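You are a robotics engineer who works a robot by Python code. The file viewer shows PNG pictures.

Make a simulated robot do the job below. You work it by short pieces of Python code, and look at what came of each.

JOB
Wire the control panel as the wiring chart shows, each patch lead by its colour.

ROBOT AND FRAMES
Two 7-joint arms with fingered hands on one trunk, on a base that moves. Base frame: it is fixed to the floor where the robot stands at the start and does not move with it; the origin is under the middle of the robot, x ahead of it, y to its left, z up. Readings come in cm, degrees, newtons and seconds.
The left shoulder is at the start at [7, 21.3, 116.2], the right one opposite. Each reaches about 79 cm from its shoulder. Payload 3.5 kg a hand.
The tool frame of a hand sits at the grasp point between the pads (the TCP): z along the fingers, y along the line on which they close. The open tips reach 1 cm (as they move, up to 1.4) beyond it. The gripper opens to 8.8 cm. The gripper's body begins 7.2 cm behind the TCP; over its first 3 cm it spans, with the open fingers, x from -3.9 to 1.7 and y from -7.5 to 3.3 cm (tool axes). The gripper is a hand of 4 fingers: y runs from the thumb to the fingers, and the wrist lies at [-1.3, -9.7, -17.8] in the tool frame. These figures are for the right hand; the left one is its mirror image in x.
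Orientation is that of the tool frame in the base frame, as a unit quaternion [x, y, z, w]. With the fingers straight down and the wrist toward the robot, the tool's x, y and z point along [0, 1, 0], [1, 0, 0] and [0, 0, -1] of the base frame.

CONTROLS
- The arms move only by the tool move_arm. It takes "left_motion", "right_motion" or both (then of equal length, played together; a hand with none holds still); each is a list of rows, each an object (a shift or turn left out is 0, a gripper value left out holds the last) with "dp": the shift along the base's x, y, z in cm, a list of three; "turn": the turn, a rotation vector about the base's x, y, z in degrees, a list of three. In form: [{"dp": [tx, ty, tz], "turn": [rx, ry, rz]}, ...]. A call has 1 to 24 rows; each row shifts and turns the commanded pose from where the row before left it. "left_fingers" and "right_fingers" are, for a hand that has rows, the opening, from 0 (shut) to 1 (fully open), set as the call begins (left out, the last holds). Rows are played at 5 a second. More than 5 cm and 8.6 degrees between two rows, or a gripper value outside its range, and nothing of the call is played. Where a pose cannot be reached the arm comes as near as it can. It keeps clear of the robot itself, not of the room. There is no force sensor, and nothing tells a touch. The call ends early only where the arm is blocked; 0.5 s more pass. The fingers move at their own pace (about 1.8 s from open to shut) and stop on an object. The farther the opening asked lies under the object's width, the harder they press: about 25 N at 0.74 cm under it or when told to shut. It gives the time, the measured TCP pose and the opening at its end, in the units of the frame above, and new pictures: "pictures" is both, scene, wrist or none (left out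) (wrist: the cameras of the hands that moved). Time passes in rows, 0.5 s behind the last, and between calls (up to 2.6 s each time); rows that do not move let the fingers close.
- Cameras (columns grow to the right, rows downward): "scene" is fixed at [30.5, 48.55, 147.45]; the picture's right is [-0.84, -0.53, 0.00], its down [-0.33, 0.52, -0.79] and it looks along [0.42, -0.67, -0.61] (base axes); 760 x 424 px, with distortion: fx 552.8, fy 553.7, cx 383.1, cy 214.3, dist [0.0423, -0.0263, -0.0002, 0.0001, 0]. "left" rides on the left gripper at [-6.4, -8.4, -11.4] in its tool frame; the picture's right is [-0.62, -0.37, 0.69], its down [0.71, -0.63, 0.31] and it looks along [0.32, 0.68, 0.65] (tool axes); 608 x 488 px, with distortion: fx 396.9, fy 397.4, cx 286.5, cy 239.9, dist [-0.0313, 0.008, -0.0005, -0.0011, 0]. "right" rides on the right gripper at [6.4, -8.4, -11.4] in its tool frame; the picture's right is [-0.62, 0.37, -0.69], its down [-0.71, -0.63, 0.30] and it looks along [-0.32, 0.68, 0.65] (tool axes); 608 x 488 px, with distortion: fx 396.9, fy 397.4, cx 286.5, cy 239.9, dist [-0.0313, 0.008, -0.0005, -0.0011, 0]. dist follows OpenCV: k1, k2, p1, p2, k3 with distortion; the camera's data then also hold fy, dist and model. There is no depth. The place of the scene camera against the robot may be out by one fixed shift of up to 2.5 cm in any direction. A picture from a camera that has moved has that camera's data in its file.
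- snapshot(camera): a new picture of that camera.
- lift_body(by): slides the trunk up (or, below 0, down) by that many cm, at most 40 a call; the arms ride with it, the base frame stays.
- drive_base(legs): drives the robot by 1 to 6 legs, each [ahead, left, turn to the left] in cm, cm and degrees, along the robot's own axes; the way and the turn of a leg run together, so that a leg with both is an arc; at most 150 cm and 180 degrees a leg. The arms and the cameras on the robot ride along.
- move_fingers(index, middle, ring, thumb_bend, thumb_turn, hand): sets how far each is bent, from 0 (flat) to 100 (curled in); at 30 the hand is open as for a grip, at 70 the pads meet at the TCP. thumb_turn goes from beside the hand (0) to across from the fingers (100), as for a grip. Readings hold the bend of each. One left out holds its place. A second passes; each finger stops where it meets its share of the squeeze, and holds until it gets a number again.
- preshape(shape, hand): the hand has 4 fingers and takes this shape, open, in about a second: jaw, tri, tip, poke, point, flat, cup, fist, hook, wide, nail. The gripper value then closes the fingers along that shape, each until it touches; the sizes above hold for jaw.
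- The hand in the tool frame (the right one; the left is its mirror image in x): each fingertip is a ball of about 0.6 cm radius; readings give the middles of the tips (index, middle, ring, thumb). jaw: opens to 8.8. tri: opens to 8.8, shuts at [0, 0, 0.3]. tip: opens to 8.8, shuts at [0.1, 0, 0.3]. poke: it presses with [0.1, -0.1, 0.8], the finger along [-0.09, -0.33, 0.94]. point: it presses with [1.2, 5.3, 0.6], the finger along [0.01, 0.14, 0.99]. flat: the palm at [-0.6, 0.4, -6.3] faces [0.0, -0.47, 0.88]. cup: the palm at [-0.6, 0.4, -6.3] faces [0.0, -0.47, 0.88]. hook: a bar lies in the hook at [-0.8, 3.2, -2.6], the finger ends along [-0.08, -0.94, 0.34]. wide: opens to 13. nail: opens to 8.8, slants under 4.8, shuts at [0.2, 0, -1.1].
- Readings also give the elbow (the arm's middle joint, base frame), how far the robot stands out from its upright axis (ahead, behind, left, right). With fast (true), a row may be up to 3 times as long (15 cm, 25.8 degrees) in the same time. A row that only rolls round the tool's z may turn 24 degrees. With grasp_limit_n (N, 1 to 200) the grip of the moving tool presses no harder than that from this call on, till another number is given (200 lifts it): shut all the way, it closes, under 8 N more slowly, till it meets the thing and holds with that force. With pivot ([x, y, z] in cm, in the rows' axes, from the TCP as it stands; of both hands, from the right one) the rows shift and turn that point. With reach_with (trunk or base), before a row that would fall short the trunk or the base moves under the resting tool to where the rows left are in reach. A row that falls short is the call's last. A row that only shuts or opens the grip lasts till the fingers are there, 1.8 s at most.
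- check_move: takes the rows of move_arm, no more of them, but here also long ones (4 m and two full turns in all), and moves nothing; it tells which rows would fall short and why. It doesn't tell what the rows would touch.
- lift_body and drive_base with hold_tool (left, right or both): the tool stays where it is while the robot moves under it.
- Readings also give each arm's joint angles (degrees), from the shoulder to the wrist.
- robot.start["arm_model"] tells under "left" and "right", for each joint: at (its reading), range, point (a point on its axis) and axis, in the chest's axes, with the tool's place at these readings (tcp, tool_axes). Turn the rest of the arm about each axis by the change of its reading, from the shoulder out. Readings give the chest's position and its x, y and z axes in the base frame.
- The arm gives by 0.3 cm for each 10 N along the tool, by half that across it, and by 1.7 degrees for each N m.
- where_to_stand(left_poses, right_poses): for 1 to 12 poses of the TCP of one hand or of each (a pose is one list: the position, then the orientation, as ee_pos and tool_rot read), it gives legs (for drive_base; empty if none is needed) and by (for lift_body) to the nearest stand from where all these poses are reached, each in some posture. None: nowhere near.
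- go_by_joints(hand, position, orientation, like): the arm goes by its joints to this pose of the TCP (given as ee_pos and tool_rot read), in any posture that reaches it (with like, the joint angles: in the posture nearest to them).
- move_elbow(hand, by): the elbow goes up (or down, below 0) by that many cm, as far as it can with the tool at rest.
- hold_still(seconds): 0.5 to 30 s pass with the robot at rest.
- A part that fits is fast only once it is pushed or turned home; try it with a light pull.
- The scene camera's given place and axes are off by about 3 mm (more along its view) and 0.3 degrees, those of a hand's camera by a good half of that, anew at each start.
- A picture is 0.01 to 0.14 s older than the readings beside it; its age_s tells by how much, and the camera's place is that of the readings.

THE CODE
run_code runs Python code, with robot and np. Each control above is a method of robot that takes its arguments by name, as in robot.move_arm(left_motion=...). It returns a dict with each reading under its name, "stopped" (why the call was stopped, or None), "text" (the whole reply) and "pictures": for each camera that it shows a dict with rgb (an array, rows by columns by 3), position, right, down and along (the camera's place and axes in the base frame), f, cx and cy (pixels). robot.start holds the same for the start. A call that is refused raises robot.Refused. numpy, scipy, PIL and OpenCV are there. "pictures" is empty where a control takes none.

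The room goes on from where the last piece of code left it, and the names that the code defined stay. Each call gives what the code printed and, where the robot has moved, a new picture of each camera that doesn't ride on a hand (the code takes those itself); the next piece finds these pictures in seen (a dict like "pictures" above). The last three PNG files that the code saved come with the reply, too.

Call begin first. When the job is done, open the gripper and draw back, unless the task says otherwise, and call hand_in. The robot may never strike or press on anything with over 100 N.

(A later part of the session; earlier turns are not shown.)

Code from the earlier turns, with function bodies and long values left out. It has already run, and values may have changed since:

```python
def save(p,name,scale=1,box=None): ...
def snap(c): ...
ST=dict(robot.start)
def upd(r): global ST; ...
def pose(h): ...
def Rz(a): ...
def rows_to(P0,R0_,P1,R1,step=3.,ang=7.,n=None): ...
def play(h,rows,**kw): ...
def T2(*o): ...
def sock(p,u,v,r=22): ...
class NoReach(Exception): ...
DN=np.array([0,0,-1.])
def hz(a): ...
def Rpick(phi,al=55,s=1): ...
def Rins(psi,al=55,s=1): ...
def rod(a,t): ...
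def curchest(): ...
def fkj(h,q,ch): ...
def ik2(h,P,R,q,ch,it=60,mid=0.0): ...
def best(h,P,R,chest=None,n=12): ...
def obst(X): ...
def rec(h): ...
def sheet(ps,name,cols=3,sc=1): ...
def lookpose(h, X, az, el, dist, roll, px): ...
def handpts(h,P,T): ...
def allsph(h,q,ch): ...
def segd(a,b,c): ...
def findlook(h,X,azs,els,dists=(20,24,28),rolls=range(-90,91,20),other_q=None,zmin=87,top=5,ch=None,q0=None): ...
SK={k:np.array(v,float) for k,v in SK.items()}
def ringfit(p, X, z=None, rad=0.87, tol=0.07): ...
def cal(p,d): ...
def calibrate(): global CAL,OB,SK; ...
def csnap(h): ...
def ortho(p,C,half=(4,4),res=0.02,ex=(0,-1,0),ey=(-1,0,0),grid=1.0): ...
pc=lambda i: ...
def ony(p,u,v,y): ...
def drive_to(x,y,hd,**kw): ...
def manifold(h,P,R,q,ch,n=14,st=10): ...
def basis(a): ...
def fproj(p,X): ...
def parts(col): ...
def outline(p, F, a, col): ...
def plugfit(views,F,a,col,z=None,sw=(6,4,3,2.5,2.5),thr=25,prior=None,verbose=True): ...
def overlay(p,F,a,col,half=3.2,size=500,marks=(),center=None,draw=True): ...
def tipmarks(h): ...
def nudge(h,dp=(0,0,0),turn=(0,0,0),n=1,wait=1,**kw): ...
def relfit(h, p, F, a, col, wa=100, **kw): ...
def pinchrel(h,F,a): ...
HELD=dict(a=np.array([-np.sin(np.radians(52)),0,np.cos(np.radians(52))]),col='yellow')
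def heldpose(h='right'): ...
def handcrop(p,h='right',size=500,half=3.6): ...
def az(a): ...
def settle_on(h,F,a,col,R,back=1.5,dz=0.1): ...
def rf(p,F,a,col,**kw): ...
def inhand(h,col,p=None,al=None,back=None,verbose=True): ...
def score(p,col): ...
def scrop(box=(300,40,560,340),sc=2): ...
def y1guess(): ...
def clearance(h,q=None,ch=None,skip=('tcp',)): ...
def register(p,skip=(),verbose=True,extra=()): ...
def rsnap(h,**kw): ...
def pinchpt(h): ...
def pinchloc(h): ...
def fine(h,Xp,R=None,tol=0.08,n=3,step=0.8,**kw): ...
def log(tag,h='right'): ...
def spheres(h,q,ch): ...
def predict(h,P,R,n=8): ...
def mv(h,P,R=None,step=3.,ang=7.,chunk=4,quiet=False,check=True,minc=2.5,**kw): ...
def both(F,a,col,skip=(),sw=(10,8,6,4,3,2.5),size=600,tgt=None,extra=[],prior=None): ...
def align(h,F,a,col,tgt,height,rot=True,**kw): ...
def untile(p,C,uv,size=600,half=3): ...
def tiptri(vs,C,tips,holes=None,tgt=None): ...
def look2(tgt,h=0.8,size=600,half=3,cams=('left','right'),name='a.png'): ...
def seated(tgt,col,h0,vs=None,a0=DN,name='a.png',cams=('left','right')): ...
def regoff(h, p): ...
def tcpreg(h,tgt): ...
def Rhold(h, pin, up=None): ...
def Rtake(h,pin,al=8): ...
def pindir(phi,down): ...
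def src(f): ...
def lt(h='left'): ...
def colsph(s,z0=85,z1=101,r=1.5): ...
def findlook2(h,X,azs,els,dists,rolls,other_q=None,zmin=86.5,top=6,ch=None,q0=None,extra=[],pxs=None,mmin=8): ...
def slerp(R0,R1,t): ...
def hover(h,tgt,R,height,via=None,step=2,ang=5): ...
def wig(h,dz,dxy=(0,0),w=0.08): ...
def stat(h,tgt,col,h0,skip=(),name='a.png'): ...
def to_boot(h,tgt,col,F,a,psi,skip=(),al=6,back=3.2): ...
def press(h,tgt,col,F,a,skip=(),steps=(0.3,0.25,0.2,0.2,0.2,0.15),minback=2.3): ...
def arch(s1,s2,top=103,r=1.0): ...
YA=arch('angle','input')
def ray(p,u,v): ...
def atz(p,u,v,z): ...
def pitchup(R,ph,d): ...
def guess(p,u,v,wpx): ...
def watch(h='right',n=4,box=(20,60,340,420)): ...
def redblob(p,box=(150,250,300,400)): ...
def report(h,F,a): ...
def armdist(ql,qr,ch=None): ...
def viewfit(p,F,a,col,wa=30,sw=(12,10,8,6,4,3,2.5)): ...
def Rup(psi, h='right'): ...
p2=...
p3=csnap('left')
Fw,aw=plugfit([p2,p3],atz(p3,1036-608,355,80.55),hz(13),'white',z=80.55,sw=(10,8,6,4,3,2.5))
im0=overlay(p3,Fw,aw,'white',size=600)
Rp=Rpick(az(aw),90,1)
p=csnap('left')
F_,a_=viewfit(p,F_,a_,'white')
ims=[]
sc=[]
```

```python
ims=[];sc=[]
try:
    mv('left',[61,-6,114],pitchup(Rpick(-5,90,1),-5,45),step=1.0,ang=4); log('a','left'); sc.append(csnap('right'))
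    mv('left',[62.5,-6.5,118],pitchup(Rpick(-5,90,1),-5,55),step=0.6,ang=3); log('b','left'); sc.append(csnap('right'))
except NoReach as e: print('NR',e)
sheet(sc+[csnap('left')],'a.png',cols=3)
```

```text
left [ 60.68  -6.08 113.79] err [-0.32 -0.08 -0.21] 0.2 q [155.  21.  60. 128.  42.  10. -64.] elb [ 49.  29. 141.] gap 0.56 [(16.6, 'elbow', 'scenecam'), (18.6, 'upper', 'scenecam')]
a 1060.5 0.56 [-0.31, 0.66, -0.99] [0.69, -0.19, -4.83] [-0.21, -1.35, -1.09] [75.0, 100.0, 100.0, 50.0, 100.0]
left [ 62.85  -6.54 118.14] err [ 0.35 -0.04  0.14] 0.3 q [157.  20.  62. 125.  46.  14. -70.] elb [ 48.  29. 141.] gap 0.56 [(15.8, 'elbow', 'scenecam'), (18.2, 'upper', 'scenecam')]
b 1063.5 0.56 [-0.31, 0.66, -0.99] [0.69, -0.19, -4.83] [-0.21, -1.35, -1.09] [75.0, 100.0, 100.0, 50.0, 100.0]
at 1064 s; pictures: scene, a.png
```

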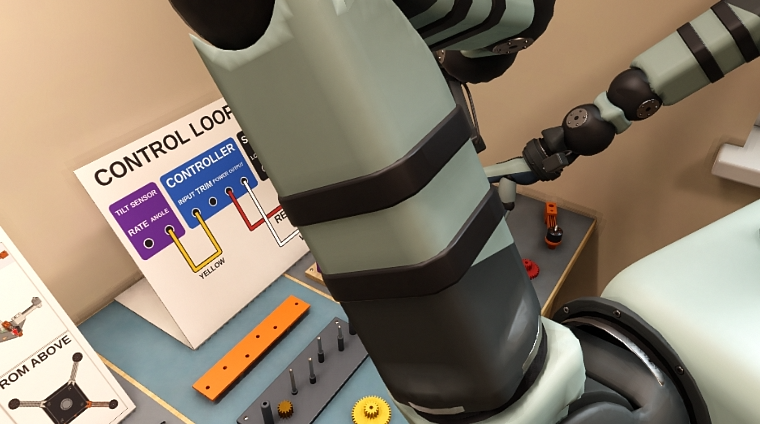

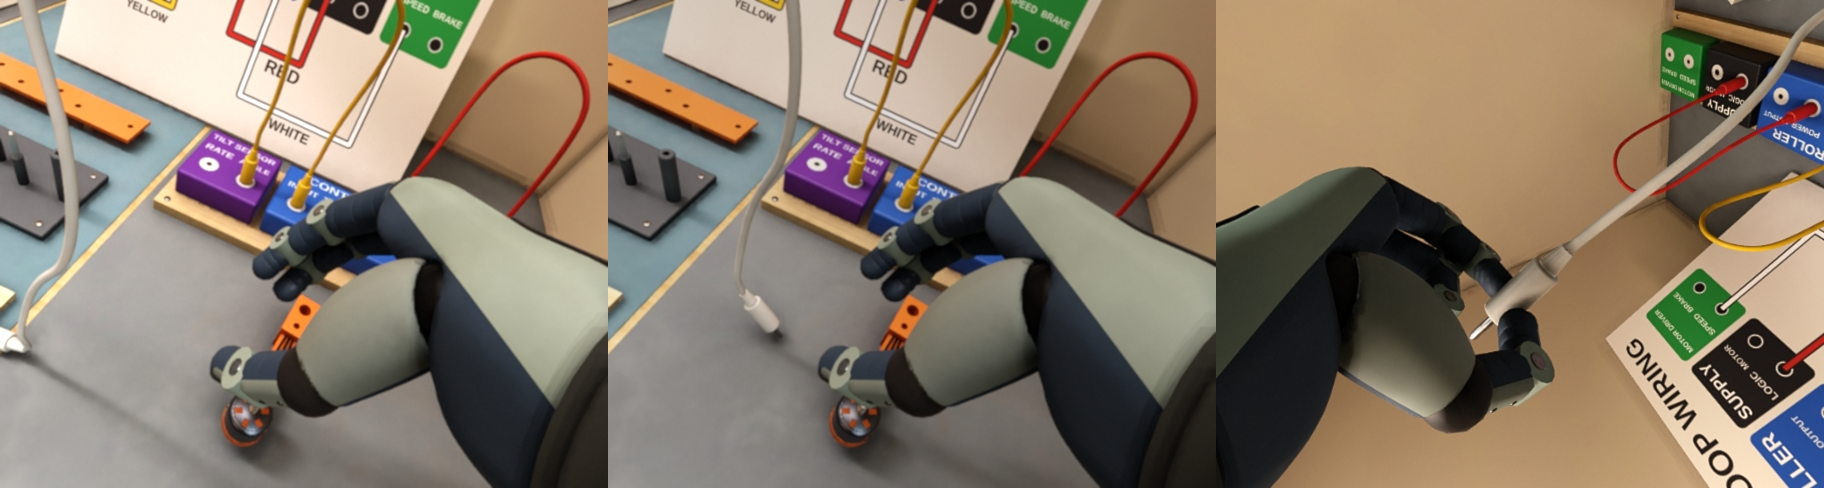

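```python
try:
    mv('left',[62.5,-7,120],step=0.25,chunk=24)
    mv('left',[62.5,-7,124.5],step=0.5,chunk=24)
except NoReach as e: print('NR',e)
upd(robot.hold_still(seconds=4))
ps_=watch(box=(20,60,380,420)); print(ST['left_finger_gap'])
```

```text
left [ 62.61  -6.97 120.11] err [0.11 0.03 0.11] 0.1 q [155.  21.  66. 122.  50.  11. -71.] elb [ 49.  30. 141.] gap 0.56 [(16.1, 'elbow', 'scenecam'), (18.3, 'upper', 'scenecam')]
left [ 62.55  -6.96 124.43] err [ 0.05  0.04 -0.07] 0.0 q [156.  23.  71. 116.  54.   4. -76.] elb [ 49.  31. 141.] gap 0.56 [(15.3, 'elbow', 'scenecam'), (17.9, 'upper', 'scenecam')]
0.59
at 1076 s; pictures: scene, w.png
```

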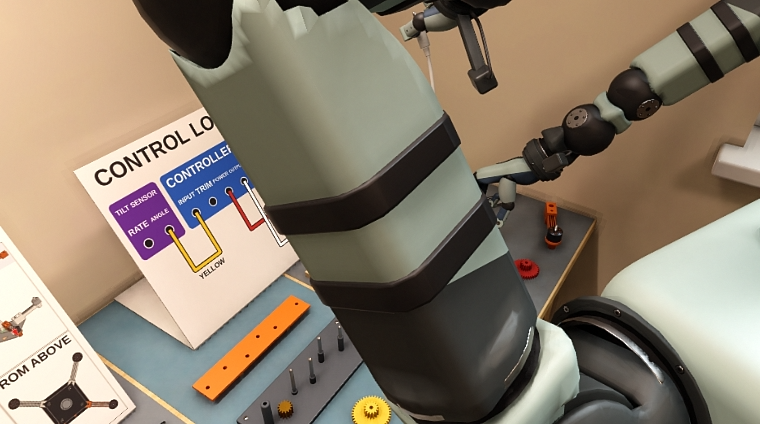

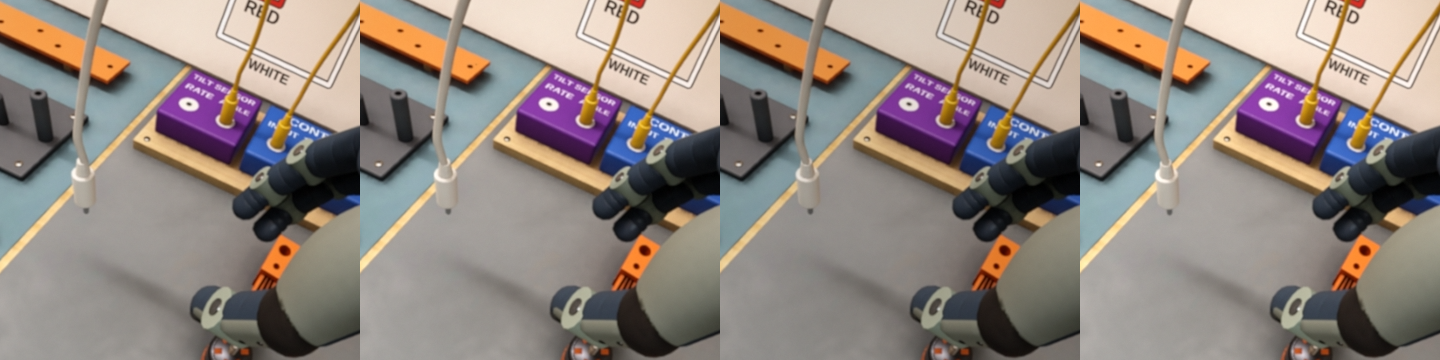

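```python
RT=Rins(85,26,-1)
pA=ps_[-1]
C0=guess(pA,20+87,60+190,22); print(C0)
mv('right',[61,-12,90],RT,step=1.5)
upd(robot.hold_still(seconds=1))
pB=csnap('right')
sheet([pA,pB],'a.png',cols=2,sc=1.5)
```

```text
[57.72 -6.42 89.23]
right [ 60.86 -11.76  89.74] err [-0.14  0.24 -0.26] 0.3 q [119.  22.  32. 110.  -0.  10. -23.] elb [ 33. -30. 127.] gap 3.11 [(9.6, 'elbow', 'wall'), (12.4, 'palm', 'panel')]
at 1081 s; pictures: scene, a.png
```

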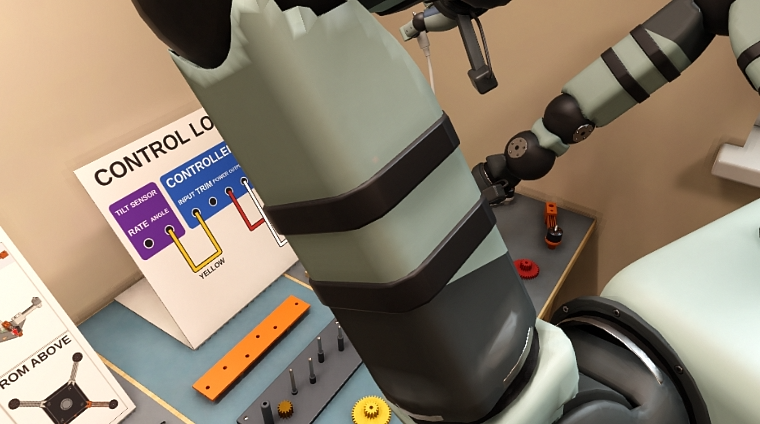

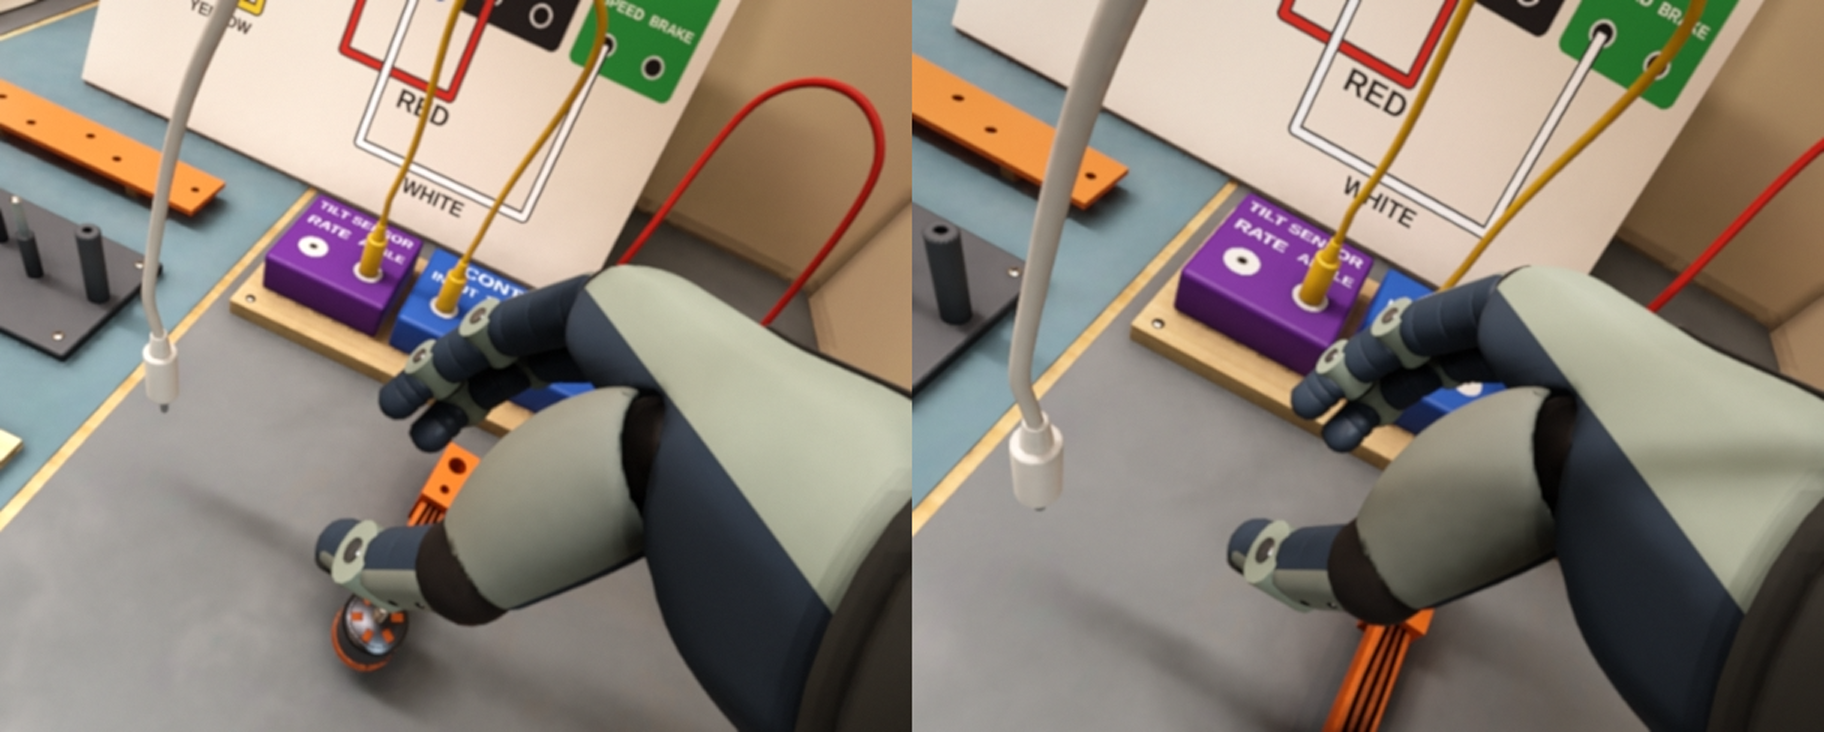

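```python
Bt,e=T2((pA,159,340,1.5),(pB,1036-912,420,1.5)); Tp,e2=T2((pA,164,409,1.5),(pB,1039-912,507,1.5)); print(Bt,e,Tp,e2)
F,a=plugfit([pA,pB],Bt+[0,0,-3.6],DN,'white',sw=(8,6,4,3,2.5),thr=12,prior=lambda Fn,an:5*(an-DN))
G=F-1.8*a
fine('right',G-hz(85)*2.8,RT,n=1,step=1)
upd(robot.hold_still(seconds=0.5)); pC=csnap('right')
F,a=plugfit([pA,pB,pC],F,a,'white',sw=(8,6,4,3,2.5),thr=12,prior=lambda Fn,an:5*(an-DN))
sheet([overlay(p,F,a,'white',size=500) for p in (pA,pB,pC)],'a.png',cols=3)
```

```text
[59.56 -5.12 88.49] [0.02 0.02] [58.83 -5.65 85.11] [0.01 0.01]
F [58.87 -5.58 86.18] a [-0.04 -0.02 -1.  ] az -157.4 n [49, 56] med 0.39 bias [ 0.12 -0.27]
  pinch [58.9  -8.55 87.96] err [ 0.2  -0.22 -0.02] 0.2 gap 3.11 (10.0, 'elbow', 'wall')
F [58.99 -5.48 86.  ] a [-0.03 -0.   -1.  ] az -178.7 n [47, 56, 57] med 0.38 bias [ 0.32 -0.17 -0.15]
at 1083 s; pictures: scene, a.png
```

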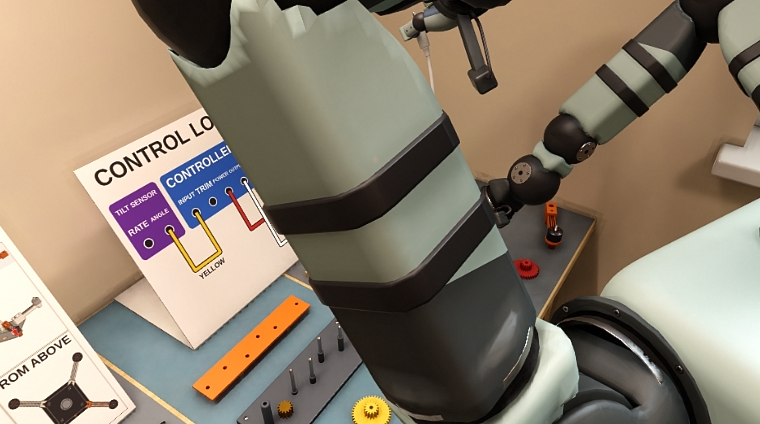

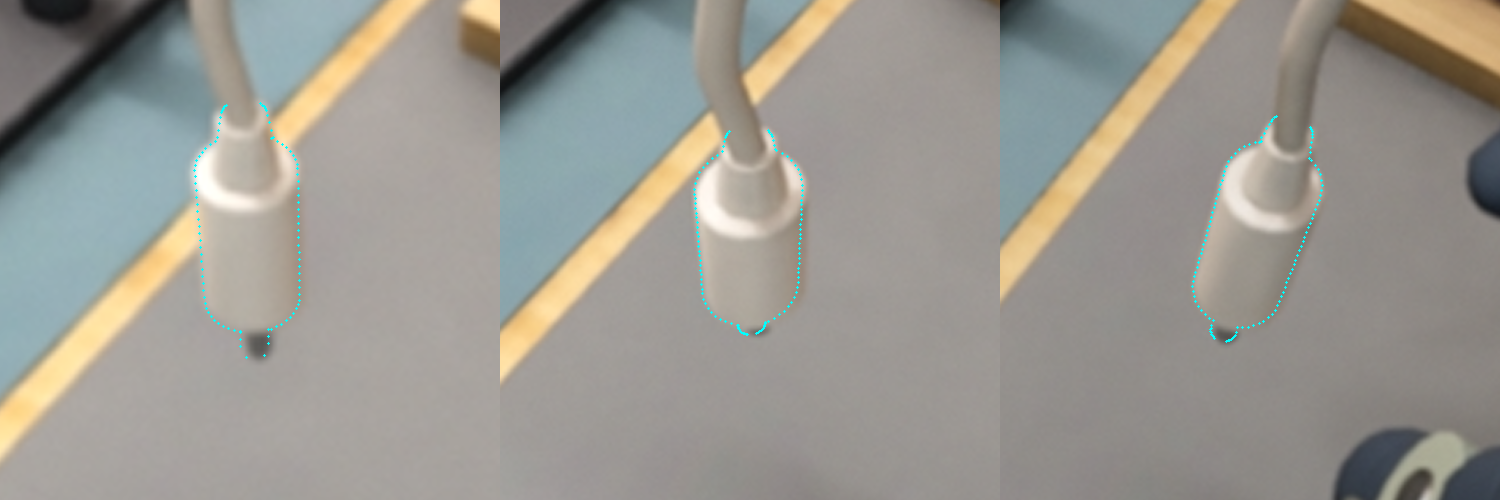

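```python
RT=Rins(85,16,-1)
G=F-1.85*a
fine('right',G-hz(85)*2.5,RT,n=1,step=1)
fine('right',G,RT,n=2,step=0.5)
ps_=[];ov=[]
for k in range(3):
    upd(robot.hold_still(seconds=0.5)); p=csnap('right'); ps_.append(p)
    F1,a1=viewfit(p,F,a,'white',sw=(8,6,4,3,2.5))
    P,R=pose('right'); rel=R.inv().apply(F1-1.85*a1-pinchpt('right')); print(F1,'plug@1.85 rel pinch (tool)',rel)
    ov.append(overlay(p,F1,a1,'white',size=500,marks=lt('right')))
print(np.array(ST['right_fingertips']))
sheet(ov,'a.png',cols=3)
```

```text
pinch [58.86 -7.93 87.77] err [ 0.04  0.03 -0.08] 0.2 gap 3.11 (12.1, 'palm', 'table')
  pinch [58.92 -5.49 87.91] err [-0.12 -0.02  0.06] 0.2 gap 3.11 (12.2, 'palm', 'table')
  pinch [59.11 -5.31 87.64] err [ 0.07  0.17 -0.21] 0.5 gap 3.11 (12.1, 'palm', 'table')
[59.26 -5.49 86.14] plug@1.85 rel pinch (tool) [-0.08  0.17 -0.39]
[59.24 -5.57 86.15] plug@1.85 rel pinch (tool) [-0.13  0.13 -0.41]
[59.21 -5.63 86.15] plug@1.85 rel pinch (tool) [-0.13  0.07 -0.41]
[[ 0.72  2.23  0.43]
 [-0.66  2.16  0.42]
 [-2.1  -0.65 -4.61]
 [ 0.01 -2.34  0.09]]
at 1089 s; pictures: scene, a.png
```

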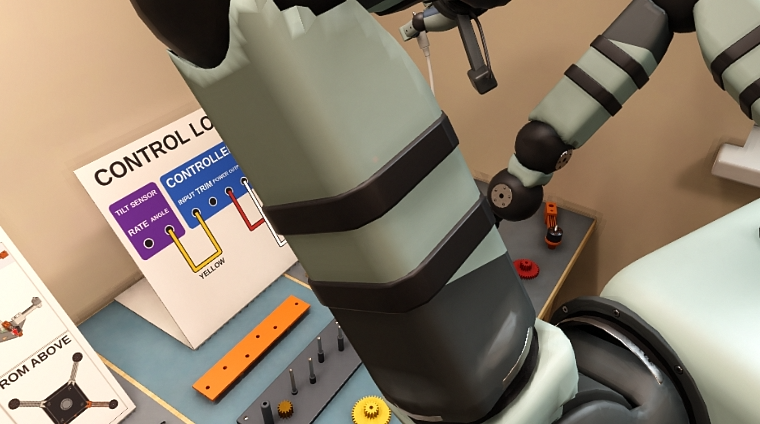

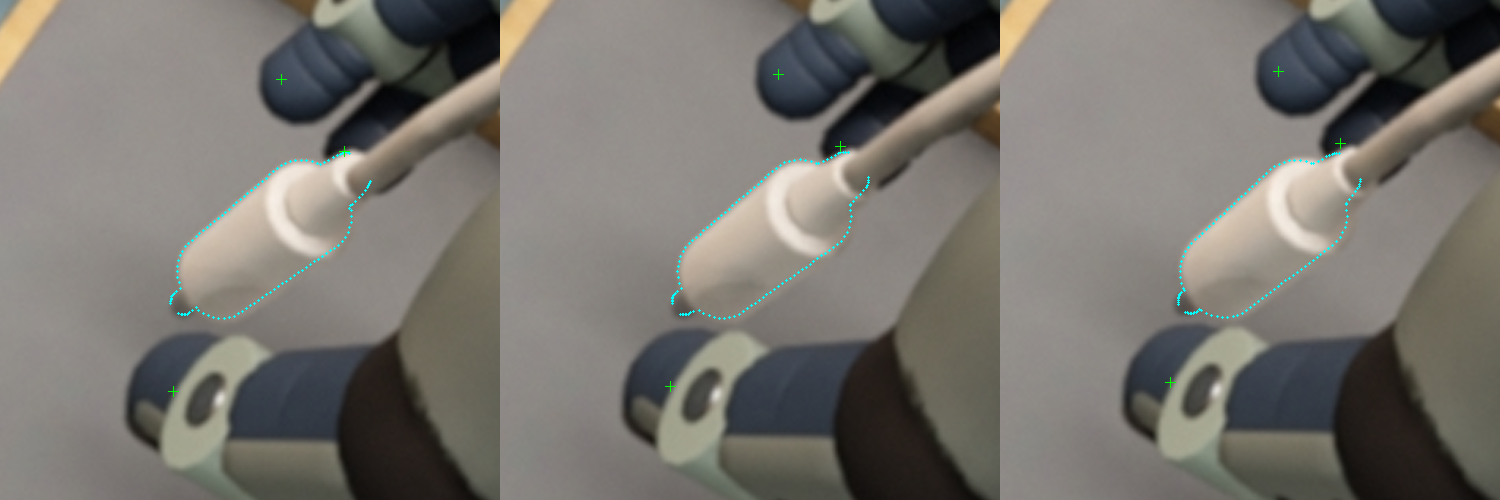

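```python
P,R=pose('right')
nudge('right',R.apply([-0.17,0.1,-0.33]),wait=2)
p=csnap('right'); F1,a1=viewfit(p,F1,a1,'white',sw=(8,6,4,3,2.5)); P,R=pose('right'); print(R.inv().apply(F1-1.85*a1-pinchpt('right')))
play('right',[{}]*7,fingers=0.0,grasp_limit_n=5)
ims=[]; log('shut','right')
ims.append(inhand('right','white',al=14,back=1.8))
nudge('left',[0,0,-3],n=3,wait=2)
ims.append(inhand('right','white')); log('slack','right')
sheet(ims,'a.png',cols=4)
```

```text
[-0.02 -0.18  0.16]
shut 1095.5 0.36 [0.74, 0.67, 0.41] [-0.67, 0.53, 0.29] [-0.01, -1.23, 0.26] [67.0, 70.0, 100.0, 65.0, 100.0]
in hand: alpha 13 yaw 0 back 1.56 off 0.15 gap 0.36
in hand: alpha 13 yaw 0 back 1.59 off 0.16 gap 0.36
slack 1097.8 0.36 [0.74, 0.67, 0.41] [-0.67, 0.53, 0.29] [-0.01, -1.23, 0.26] [67.0, 70.0, 100.0, 65.0, 100.0]
at 1098 s; pictures: scene, a.png
```

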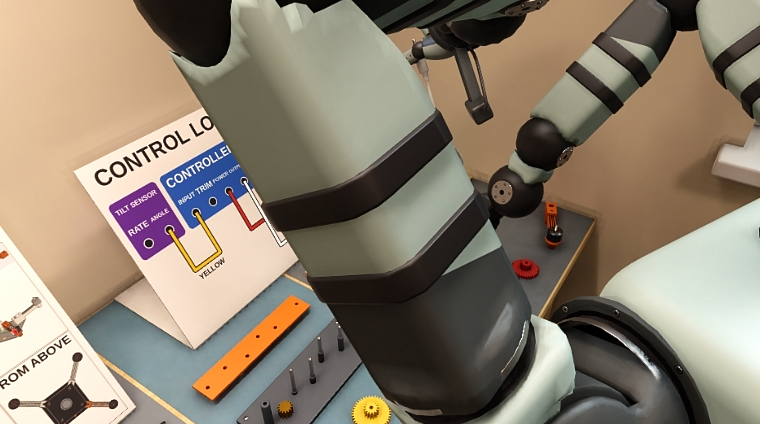

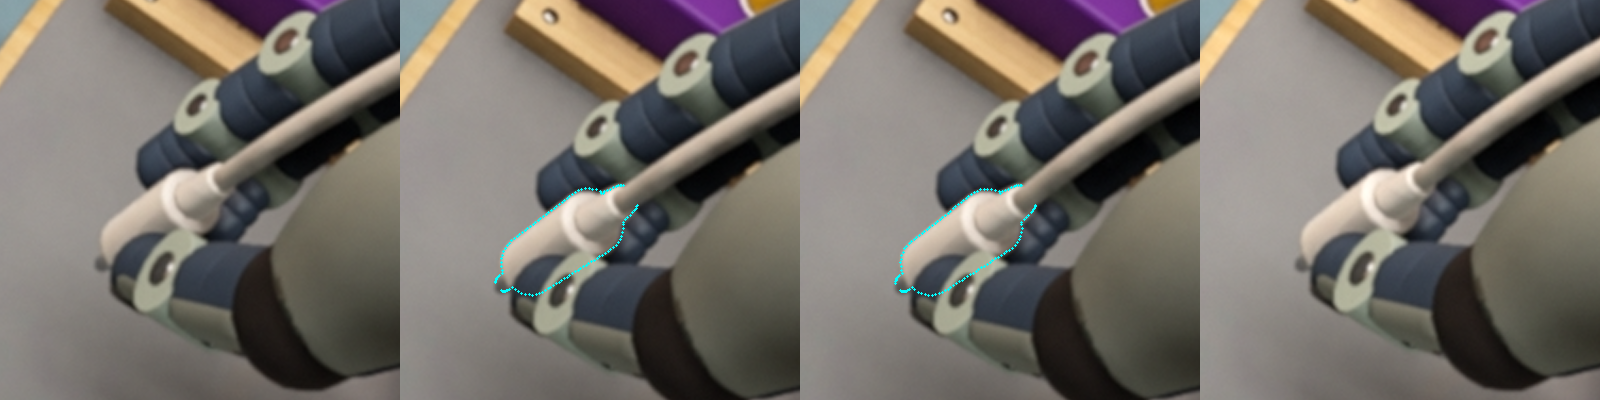

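```python
HR=dict(HELD)
RI=Rup(88)
qr=best('right',SK['output']+[0,0,3.0],RI)[0][1]; print(qr,clearance('right',qr))
RA=arch('power','logic',104)
res=findlook2('left',SK['output']+[0,0,1.5],azs=(-35,-25,-15),els=(18,24,30),dists=(22,25,28),rolls=range(-40,61,10),other_q=qr,top=0,zmin=86,extra=YA+RA,mmin=14)
res2=sorted(res,key=lambda r:r[0]+25*r[3].apply([1,0,0])[2])
for r in res2[:10]:
    P,R=r[2],r[3]; print(r[1],P.round(0),'z',R.apply([0,0,1]).round(2),'pin',R.apply([1,0,0]).round(2),r[4].round(0))
```

```text
[ 93.43  19.06  61.75  56.89  28.07 -14.4  -58.46] [(7.0, 'palm', 'panel'), (10.2, 'elbow', 'wall')]
{'az': -35, 'el': 24, 'dist': 28, 'roll': 0, 'px': (480, 280), 'm': 23, 'cl': 8.3} [ 66. -12.  90.] z [ 0.42 -0.7  -0.58] pin [ 0.24  0.7  -0.67] [ 85.  12.  62. 106.  46.  92.  26.]
{'az': -35, 'el': 24, 'dist': 28, 'roll': -10, 'px': (480, 280), 'm': 21, 'cl': 7.7} [ 65. -12.  89.] z [ 0.42 -0.74 -0.53] pin [ 0.13  0.62 -0.77] [ 80.  12.  67. 104.  50.  94.  35.]
{'az': -35, 'el': 24, 'dist': 28, 'roll': 10, 'px': (480, 280), 'm': 26, 'cl': 9.1} [ 66. -12.  91.] z [ 0.43 -0.65 -0.63] pin [ 0.35  0.76 -0.55] [ 91.  11.  58. 107.  43.  89.  18.]
{'az': -35, 'el': 24, 'dist': 28, 'roll': -20, 'px': (480, 280), 'm': 18, 'cl': 7.1} [ 65. -12.  88.] z [ 0.43 -0.77 -0.46] pin [ 0.01  0.52 -0.85] [ 73.  11.  73. 101.  58.  97.  46.]
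{'az': -35, 'el': 24, 'dist': 28, 'roll': 20, 'px': (480, 280), 'm': 30, 'cl': 10.1} [ 67. -13.  92.] z [ 0.44 -0.59 -0.67] pin [ 0.45  0.8  -0.41] [ 96.  10.  53. 109.  40.  85.   9.]
{'az': -35, 'el': 30, 'dist': 28, 'roll': 30, 'px': (330, 110), 'm': 35, 'cl': 8.7} [ 63. -12.  87.] z [-0.05 -0.32 -0.95] pin [ 0.41  0.86 -0.31] [104.  12.  57. 106.  43.  38.   6.]
{'az': -25, 'el': 18, 'dist': 25, 'roll': 10, 'px': (480, 280), 'm': 15, 'cl': 6.8} [ 66. -15.  88.] z [ 0.59 -0.59 -0.55] pin [ 0.26  0.79 -0.56] [ 77.   4.  66.  92.  47. 100.  16.]
{'az': -35, 'el': 18, 'dist': 28, 'roll': 0, 'px': (480, 280), 'm': 18, 'cl': 6.5} [ 65. -12.  88.] z [ 0.47 -0.73 -0.5 ] pin [ 0.3   0.66 -0.69] [ 87.   6.  49. 103.  33.  97.  26.]
{'az': -25, 'el': 18, 'dist': 25, 'roll': 20, 'px': (480, 280), 'm': 17, 'cl': 8.1} [ 67. -15.  89.] z [ 0.6  -0.54 -0.59] pin [ 0.34  0.84 -0.42] [80.  4. 65. 94. 49. 98.  9.]
{'az': -35, 'el': 18, 'dist': 28, 'roll': 10, 'px': (480, 280), 'm': 20, 'cl': 7.7} [ 66. -12.  89.] z [ 0.48 -0.68 -0.55] pin [ 0.4   0.73 -0.56] [ 91.   6.  47. 105.  33.  95.  19.]
at 1098 s; pictures: none, as the robot has not moved
```

```python
PL_,RL_=lookpose('left',SK['output']+[0,0,1.5],-35,24,28,0,(480,280))
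R0=pose('left')[1]; print(np.degrees((RL_*R0.inv()).magnitude()))
sc=[]
def gaps(): print('   gaps',ST['left_finger_gap'],ST['right_finger_gap'],np.array(ST['left_fingertips'])[[0,3]].tolist(),np.array(ST['right_fingertips'])[[0,1,3]].tolist(),armdist(np.array(ST['left_joint angles']),np.array(ST['right_joint angles']))[0])
try:
    mv('right',[61,-13,92],RI,step=1.5)
    mv('left',[62,-4,116],slerp(R0,RL_,0.25),step=1.5,ang=5); gaps()
    mv('right',[63,-22,92],RI,step=1.5)
    mv('left',[62,-4,108],slerp(R0,RL_,0.55),step=1.5,ang=5); gaps()
except NoReach as e: print('NR',e)
sheet([csnap('left'),csnap('right')],'w.png',cols=2)
```

```text
117.82347484792875
right [ 61.15 -12.92  92.01] err [0.15 0.08 0.01] 0.6 q [127.  17.  33. 112.  10.  10. -22.] elb [ 33. -27. 131.] gap 0.33 [(12.4, 'elbow', 'wall'), (14.7, 'palm', 'panel')]
left [ 62.02  -3.95 115.82] err [ 0.02  0.05 -0.18] 0.5 q [150.  27.  67. 136.  57.  29. -38.] elb [ 52.  32. 139.] gap 0.68 [(17.6, 'elbow', 'scenecam'), (19.1, 'upper', 'scenecam')]
   gaps 0.68 0.33 [[-0.27, 0.62, -1.23], [-0.13, -1.27, -1.11]] [[0.74, 0.67, 0.41], [-0.67, 0.53, 0.29], [-0.01, -1.23, 0.26]] (np.float64(12.1), 'palm', 'j5')
right [ 62.87 -22.01  92.01] err [-0.13 -0.01  0.01] 0.2 q [125.  23.  26. 100.   4.  -3. -32.] elb [ 32. -30. 129.] gap 0.33 [(9.4, 'elbow', 'wall'), (11.5, 'fore', 'wall')]
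left [ 61.85  -3.84 108.19] err [-0.15  0.16  0.19] 0.4 q [145.   2.  51. 144.  72.  55.  38.] elb [ 49.  19. 139.] gap 0.56 [(22.7, 'upper', 'scenecam'), (25.0, 'elbow', 'scenecam')]
   gaps 0.56 0.33 [[-0.25, 0.69, -1.07], [-0.07, -1.27, -1.07]] [[0.74, 0.67, 0.41], [-0.67, 0.53, 0.29], [-0.01, -1.23, 0.26]] (np.float64(13.0), 'tcp', 'cam')
at 1112 s; pictures: scene, w.png
```

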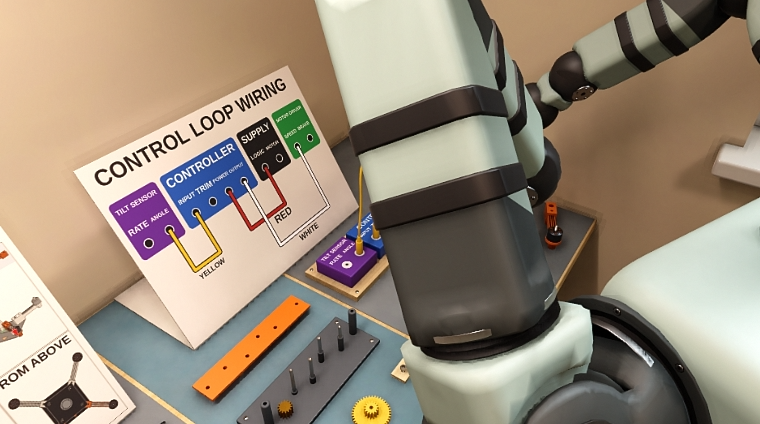

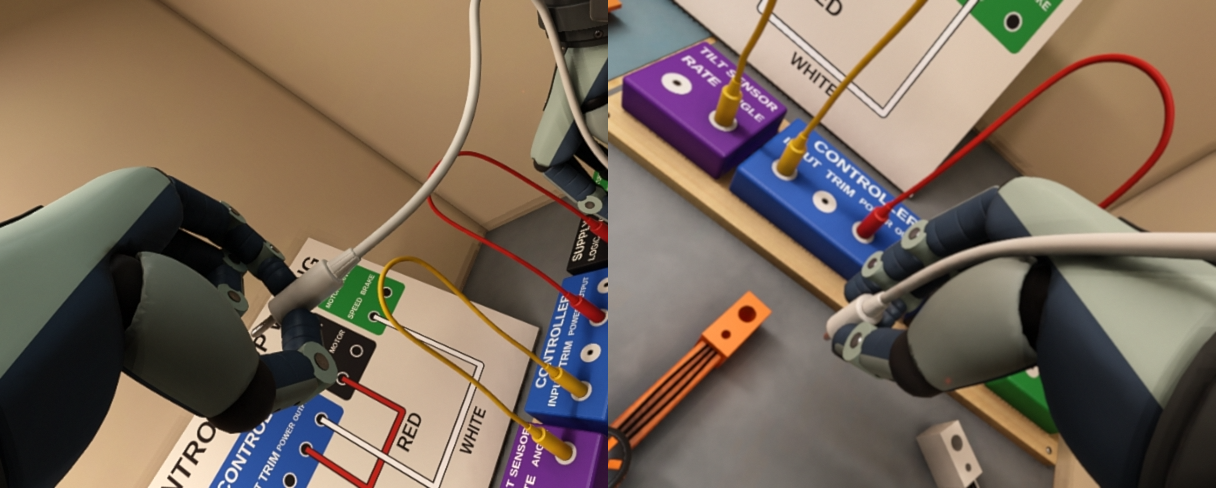

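```python
try:
    mv('left',[63.5,-7,99],slerp(R0,RL_,0.85),step=1.5,ang=5); gaps(); pm=csnap('left')
    mv('left',PL_,RL_,step=1.5,ang=5); gaps()
except NoReach as e: print('NR',e)
sheet([pm,csnap('left'),csnap('right')],'w.png',cols=3)
```

```text
NR left hand would fall short: row 3, 4, 5, 6, 7, 8 (row 3: the arm would meet the robot's body; short by 0.6 cm and 2.0 degrees; another posture of the arm reaches the last pose; with reach_with the robot looks for a place from which the rows are in reach)
left fingertips at the last pose, as now bent (base frame): [[63.5, -6.9, 100.2], [61.6, -3.7, 101.8], [61.8, -2.2, 101.4], [62.0, -6.5, 98.9]]
Traceback (most recent call last):
  File "code185", line 6, in <module>
    sheet([pm,csnap('left'),csnap('right')],'w.png',cols=3)
           ^^
NameError: name 'pm' is not defined
at 1115 s; pictures: scene
```

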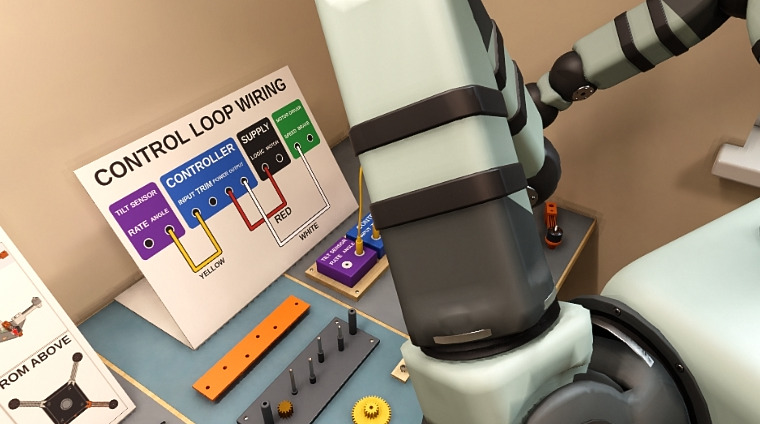

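```python
r=upd(robot.move_elbow(hand='left',by=-12)); print(r.get('stopped'),ST['left_elbow'],ST['left_joint angles'],pose('left')[0]); gaps()
pm=csnap('left')
try:
    mv('left',[63.5,-7,99],slerp(R0,RL_,0.85),step=1.5,ang=5); gaps(); pm=csnap('left')
    mv('left',PL_,RL_,step=1.5,ang=5); gaps()
except NoReach as e: print('NR',e)
sheet([pm,csnap('left'),csnap('right')],'w.png',cols=3)
```

```text
None [52.87, 20.39, 136.61] [137.8, 8.1, 59.1, 143.8, 83.6, 55.1, 37.2] [ 61.82  -3.83 108.21]
   gaps 0.57 0.33 [[-0.27, 0.72, -1.0], [-0.23, -1.23, -1.22]] [[0.74, 0.67, 0.41], [-0.67, 0.53, 0.29], [-0.01, -1.23, 0.26]] (np.float64(13.1), 'tcp', 'cam')
NR left hand would fall short: row 3, 4, 5, 6, 7, 8 (row 3: the arm would meet the robot's body; short by 0.4 cm and 1.0 degrees; another posture of the arm reaches the last pose; with reach_with the robot looks for a place from which the rows are in reach)
left fingertips at the last pose, as now bent (base frame): [[63.6, -6.9, 100.1], [61.6, -3.7, 101.8], [61.8, -2.2, 101.4], [62.0, -6.5, 99.1]]
at 1116 s; pictures: scene, w.png
```

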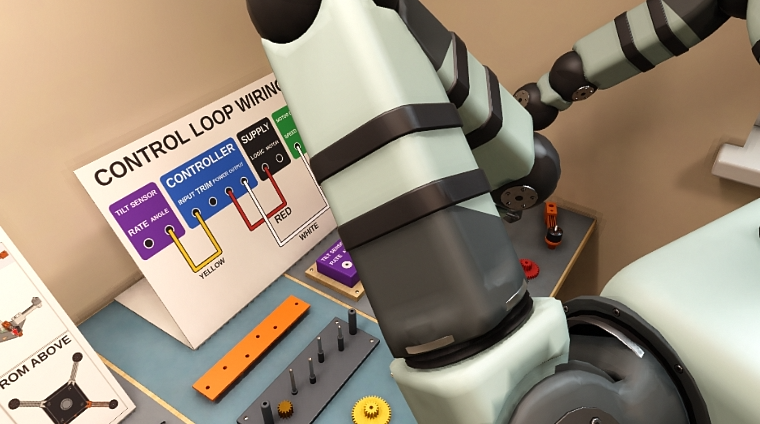

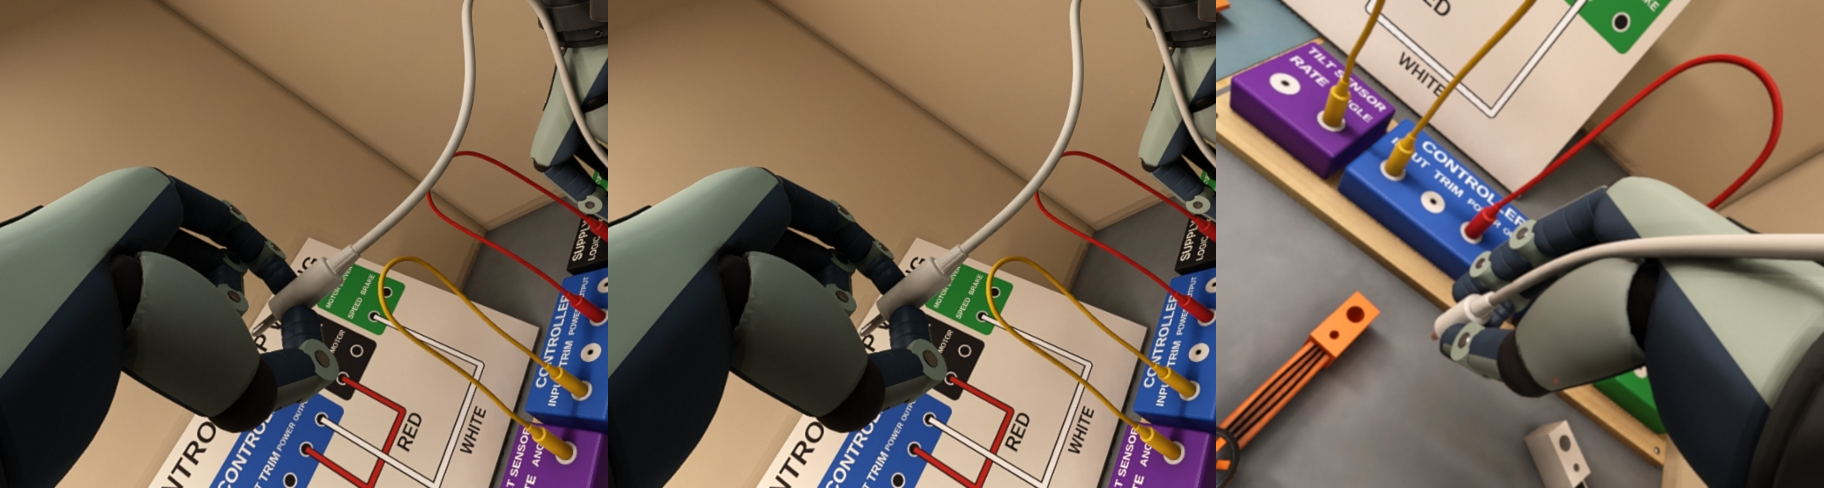

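```python
P0,Rc=pose('left'); print(Rc.as_matrix().round(2), RL_.as_matrix().round(2))
def chk(h,way):
    P,R=pose(h);rows=[]
    for Pn,Rn in way:
        rows+=rows_to(P,R,Pn,Rn,n=24//len(way)); P,R=np.array(Pn,float),Rn
    t=robot.check_move(**{h+'_motion':rows})['text']; print(t.split('\n')[0][:220])
chk('left',[([65,-7,100],Rc),([65,-9,96],slerp(Rc,RL_,0.6)),(PL_,RL_)])
chk('left',[([66,-5,104],Rz(-20)*Rc),([65,-9,96],slerp(Rc,RL_,0.7)),(PL_,RL_)])
chk('left',[([66,-2,102],Rc),([66,-5,96],slerp(Rc,RL_,0.7)),(PL_,RL_)])
chk('left',[([66,-9,104],slerp(Rc,RL_,0.2)),([66,-11,96],slerp(Rc,RL_,0.7)),(PL_,RL_)])
```

```text
[[ 0.68  0.52  0.53]
 [ 0.73 -0.57 -0.38]
 [ 0.1   0.64 -0.76]] [[ 0.24  0.88  0.42]
 [ 0.7   0.14 -0.7 ]
 [-0.67  0.46 -0.58]]
left hand would fall short: row 13, 14, 15, 16, 17, 18, 19, 20, 21, 22, 23, 24 (row 13: the arm would meet the robot's body; short by 0.5 cm and 4.0 degrees; another posture of the arm reaches the last pose; with reach_w
every row is in reach
every row is in reach
left hand would fall short: row 15, 16, 17, 18, 19, 20, 21, 22, 23, 24 (row 15: the arm would meet the robot's body; short by 0.4 cm and 1.0 degrees; another posture of the arm reaches the last pose; with reach_with the
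at 1116 s; pictures: scene
```

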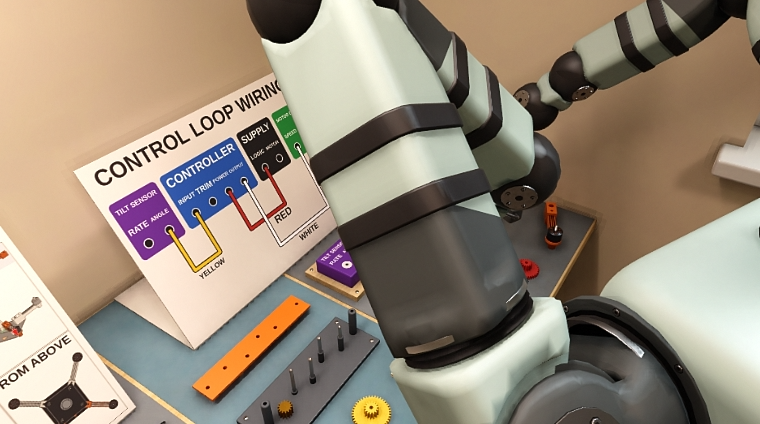

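```python
try:
    mv('left',[66,-5,104],Rz(-20)*Rc,step=1.2,ang=4); gaps()
    mv('left',[65,-9,96],slerp(Rc,RL_,0.7),step=1.2,ang=4); gaps(); pm=csnap('left')
    mv('left',PL_,RL_,step=1.2,ang=4); gaps()
except NoReach as e: print('NR',e)
sheet([pm,csnap('left'),csnap('right')],'w.png',cols=3)
```

```text
left [ 66.05  -5.17 103.95] err [ 0.05 -0.17 -0.05] 0.4 q [133.  32.  21. 132. -33.  41. -79.] elb [ 59.  33. 131.] gap 0.61 [(22.9, 'palm', 'panel'), (22.9, 'upper', 'scenecam')]
   gaps 0.61 0.33 [[-0.35, 0.73, -1.1], [-0.23, -1.23, -1.22]] [[0.74, 0.67, 0.41], [-0.67, 0.53, 0.29], [-0.01, -1.23, 0.26]] (np.float64(13.9), 'tcp', 'cam')
left [64.92 -9.14 96.05] err [-0.08 -0.14  0.05] 0.5 q [  36.   17.  102.  120.  -84.   53. -165.] elb [52. 26. 93.] gap 0.63 [(5.8, 'elbow', 'table'), (8.9, 'fore', 'table')]
   gaps 0.63 0.33 [[-0.35, 0.73, -1.1], [-0.16, -1.25, -1.24]] [[0.74, 0.67, 0.41], [-0.67, 0.53, 0.29], [-0.01, -1.23, 0.26]] (np.float64(7.5), 'cam', 'cam')
left [ 66.02 -11.99  89.91] err [0.27 0.25 0.14] 0.4 q [  26.   12.  109.  104.  -70.   42. -137.] elb [48. 25. 90.] gap 0.63 [(2.8, 'elbow', 'table'), (4.6, 'fore', 'table')]
   gaps 0.63 0.33 [[-0.35, 0.73, -1.1], [-0.16, -1.25, -1.24]] [[0.74, 0.67, 0.41], [-0.67, 0.53, 0.29], [-0.01, -1.23, 0.26]] (np.float64(6.7), 'cam', 'cam')
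at 1128 s; pictures: scene, w.png
```

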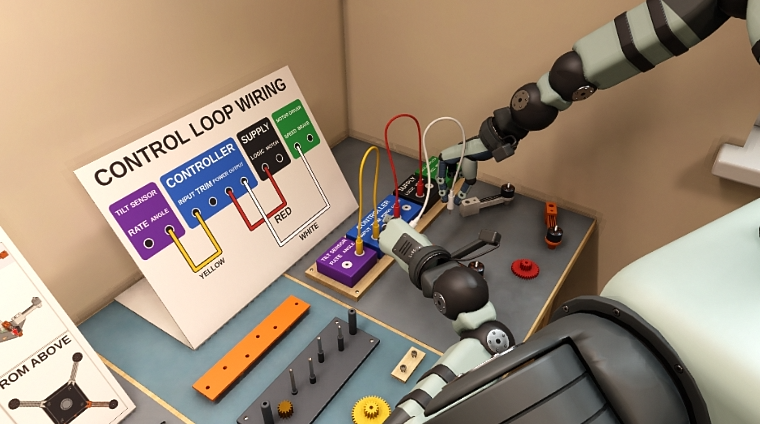

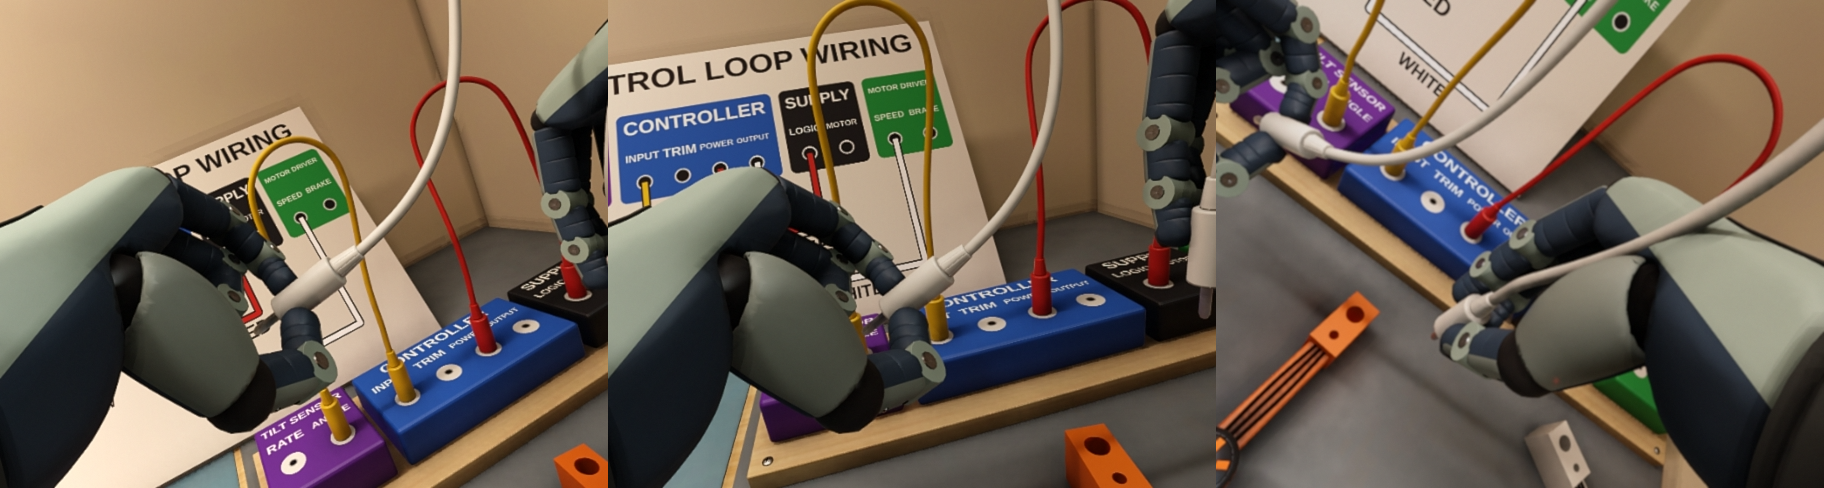

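```python
r=upd(robot.move_elbow(hand='left',by=12)); print(r.get('stopped'),ST['left_elbow'],ST['left_joint angles'],pose('left')[0],clearance('left')); gaps()
save(snap('scene'),'s.png',scale=2)
```

```text
None [53.6, 24.14, 94.28] [43.1, 15.7, 87.0, 101.8, -84.1, 52.6, -128.0] [ 66.03 -11.99  89.93] [(4.1, 'j5', 'table'), (6.3, 'fore', 'table')]
   gaps 0.64 0.33 [[-0.35, 0.73, -1.1], [-0.17, -1.2, -1.17]] [[0.74, 0.67, 0.41], [-0.67, 0.53, 0.29], [-0.01, -1.23, 0.26]] (np.float64(6.6), 'cam', 'cam')
at 1129 s; pictures: scene, s.png
```

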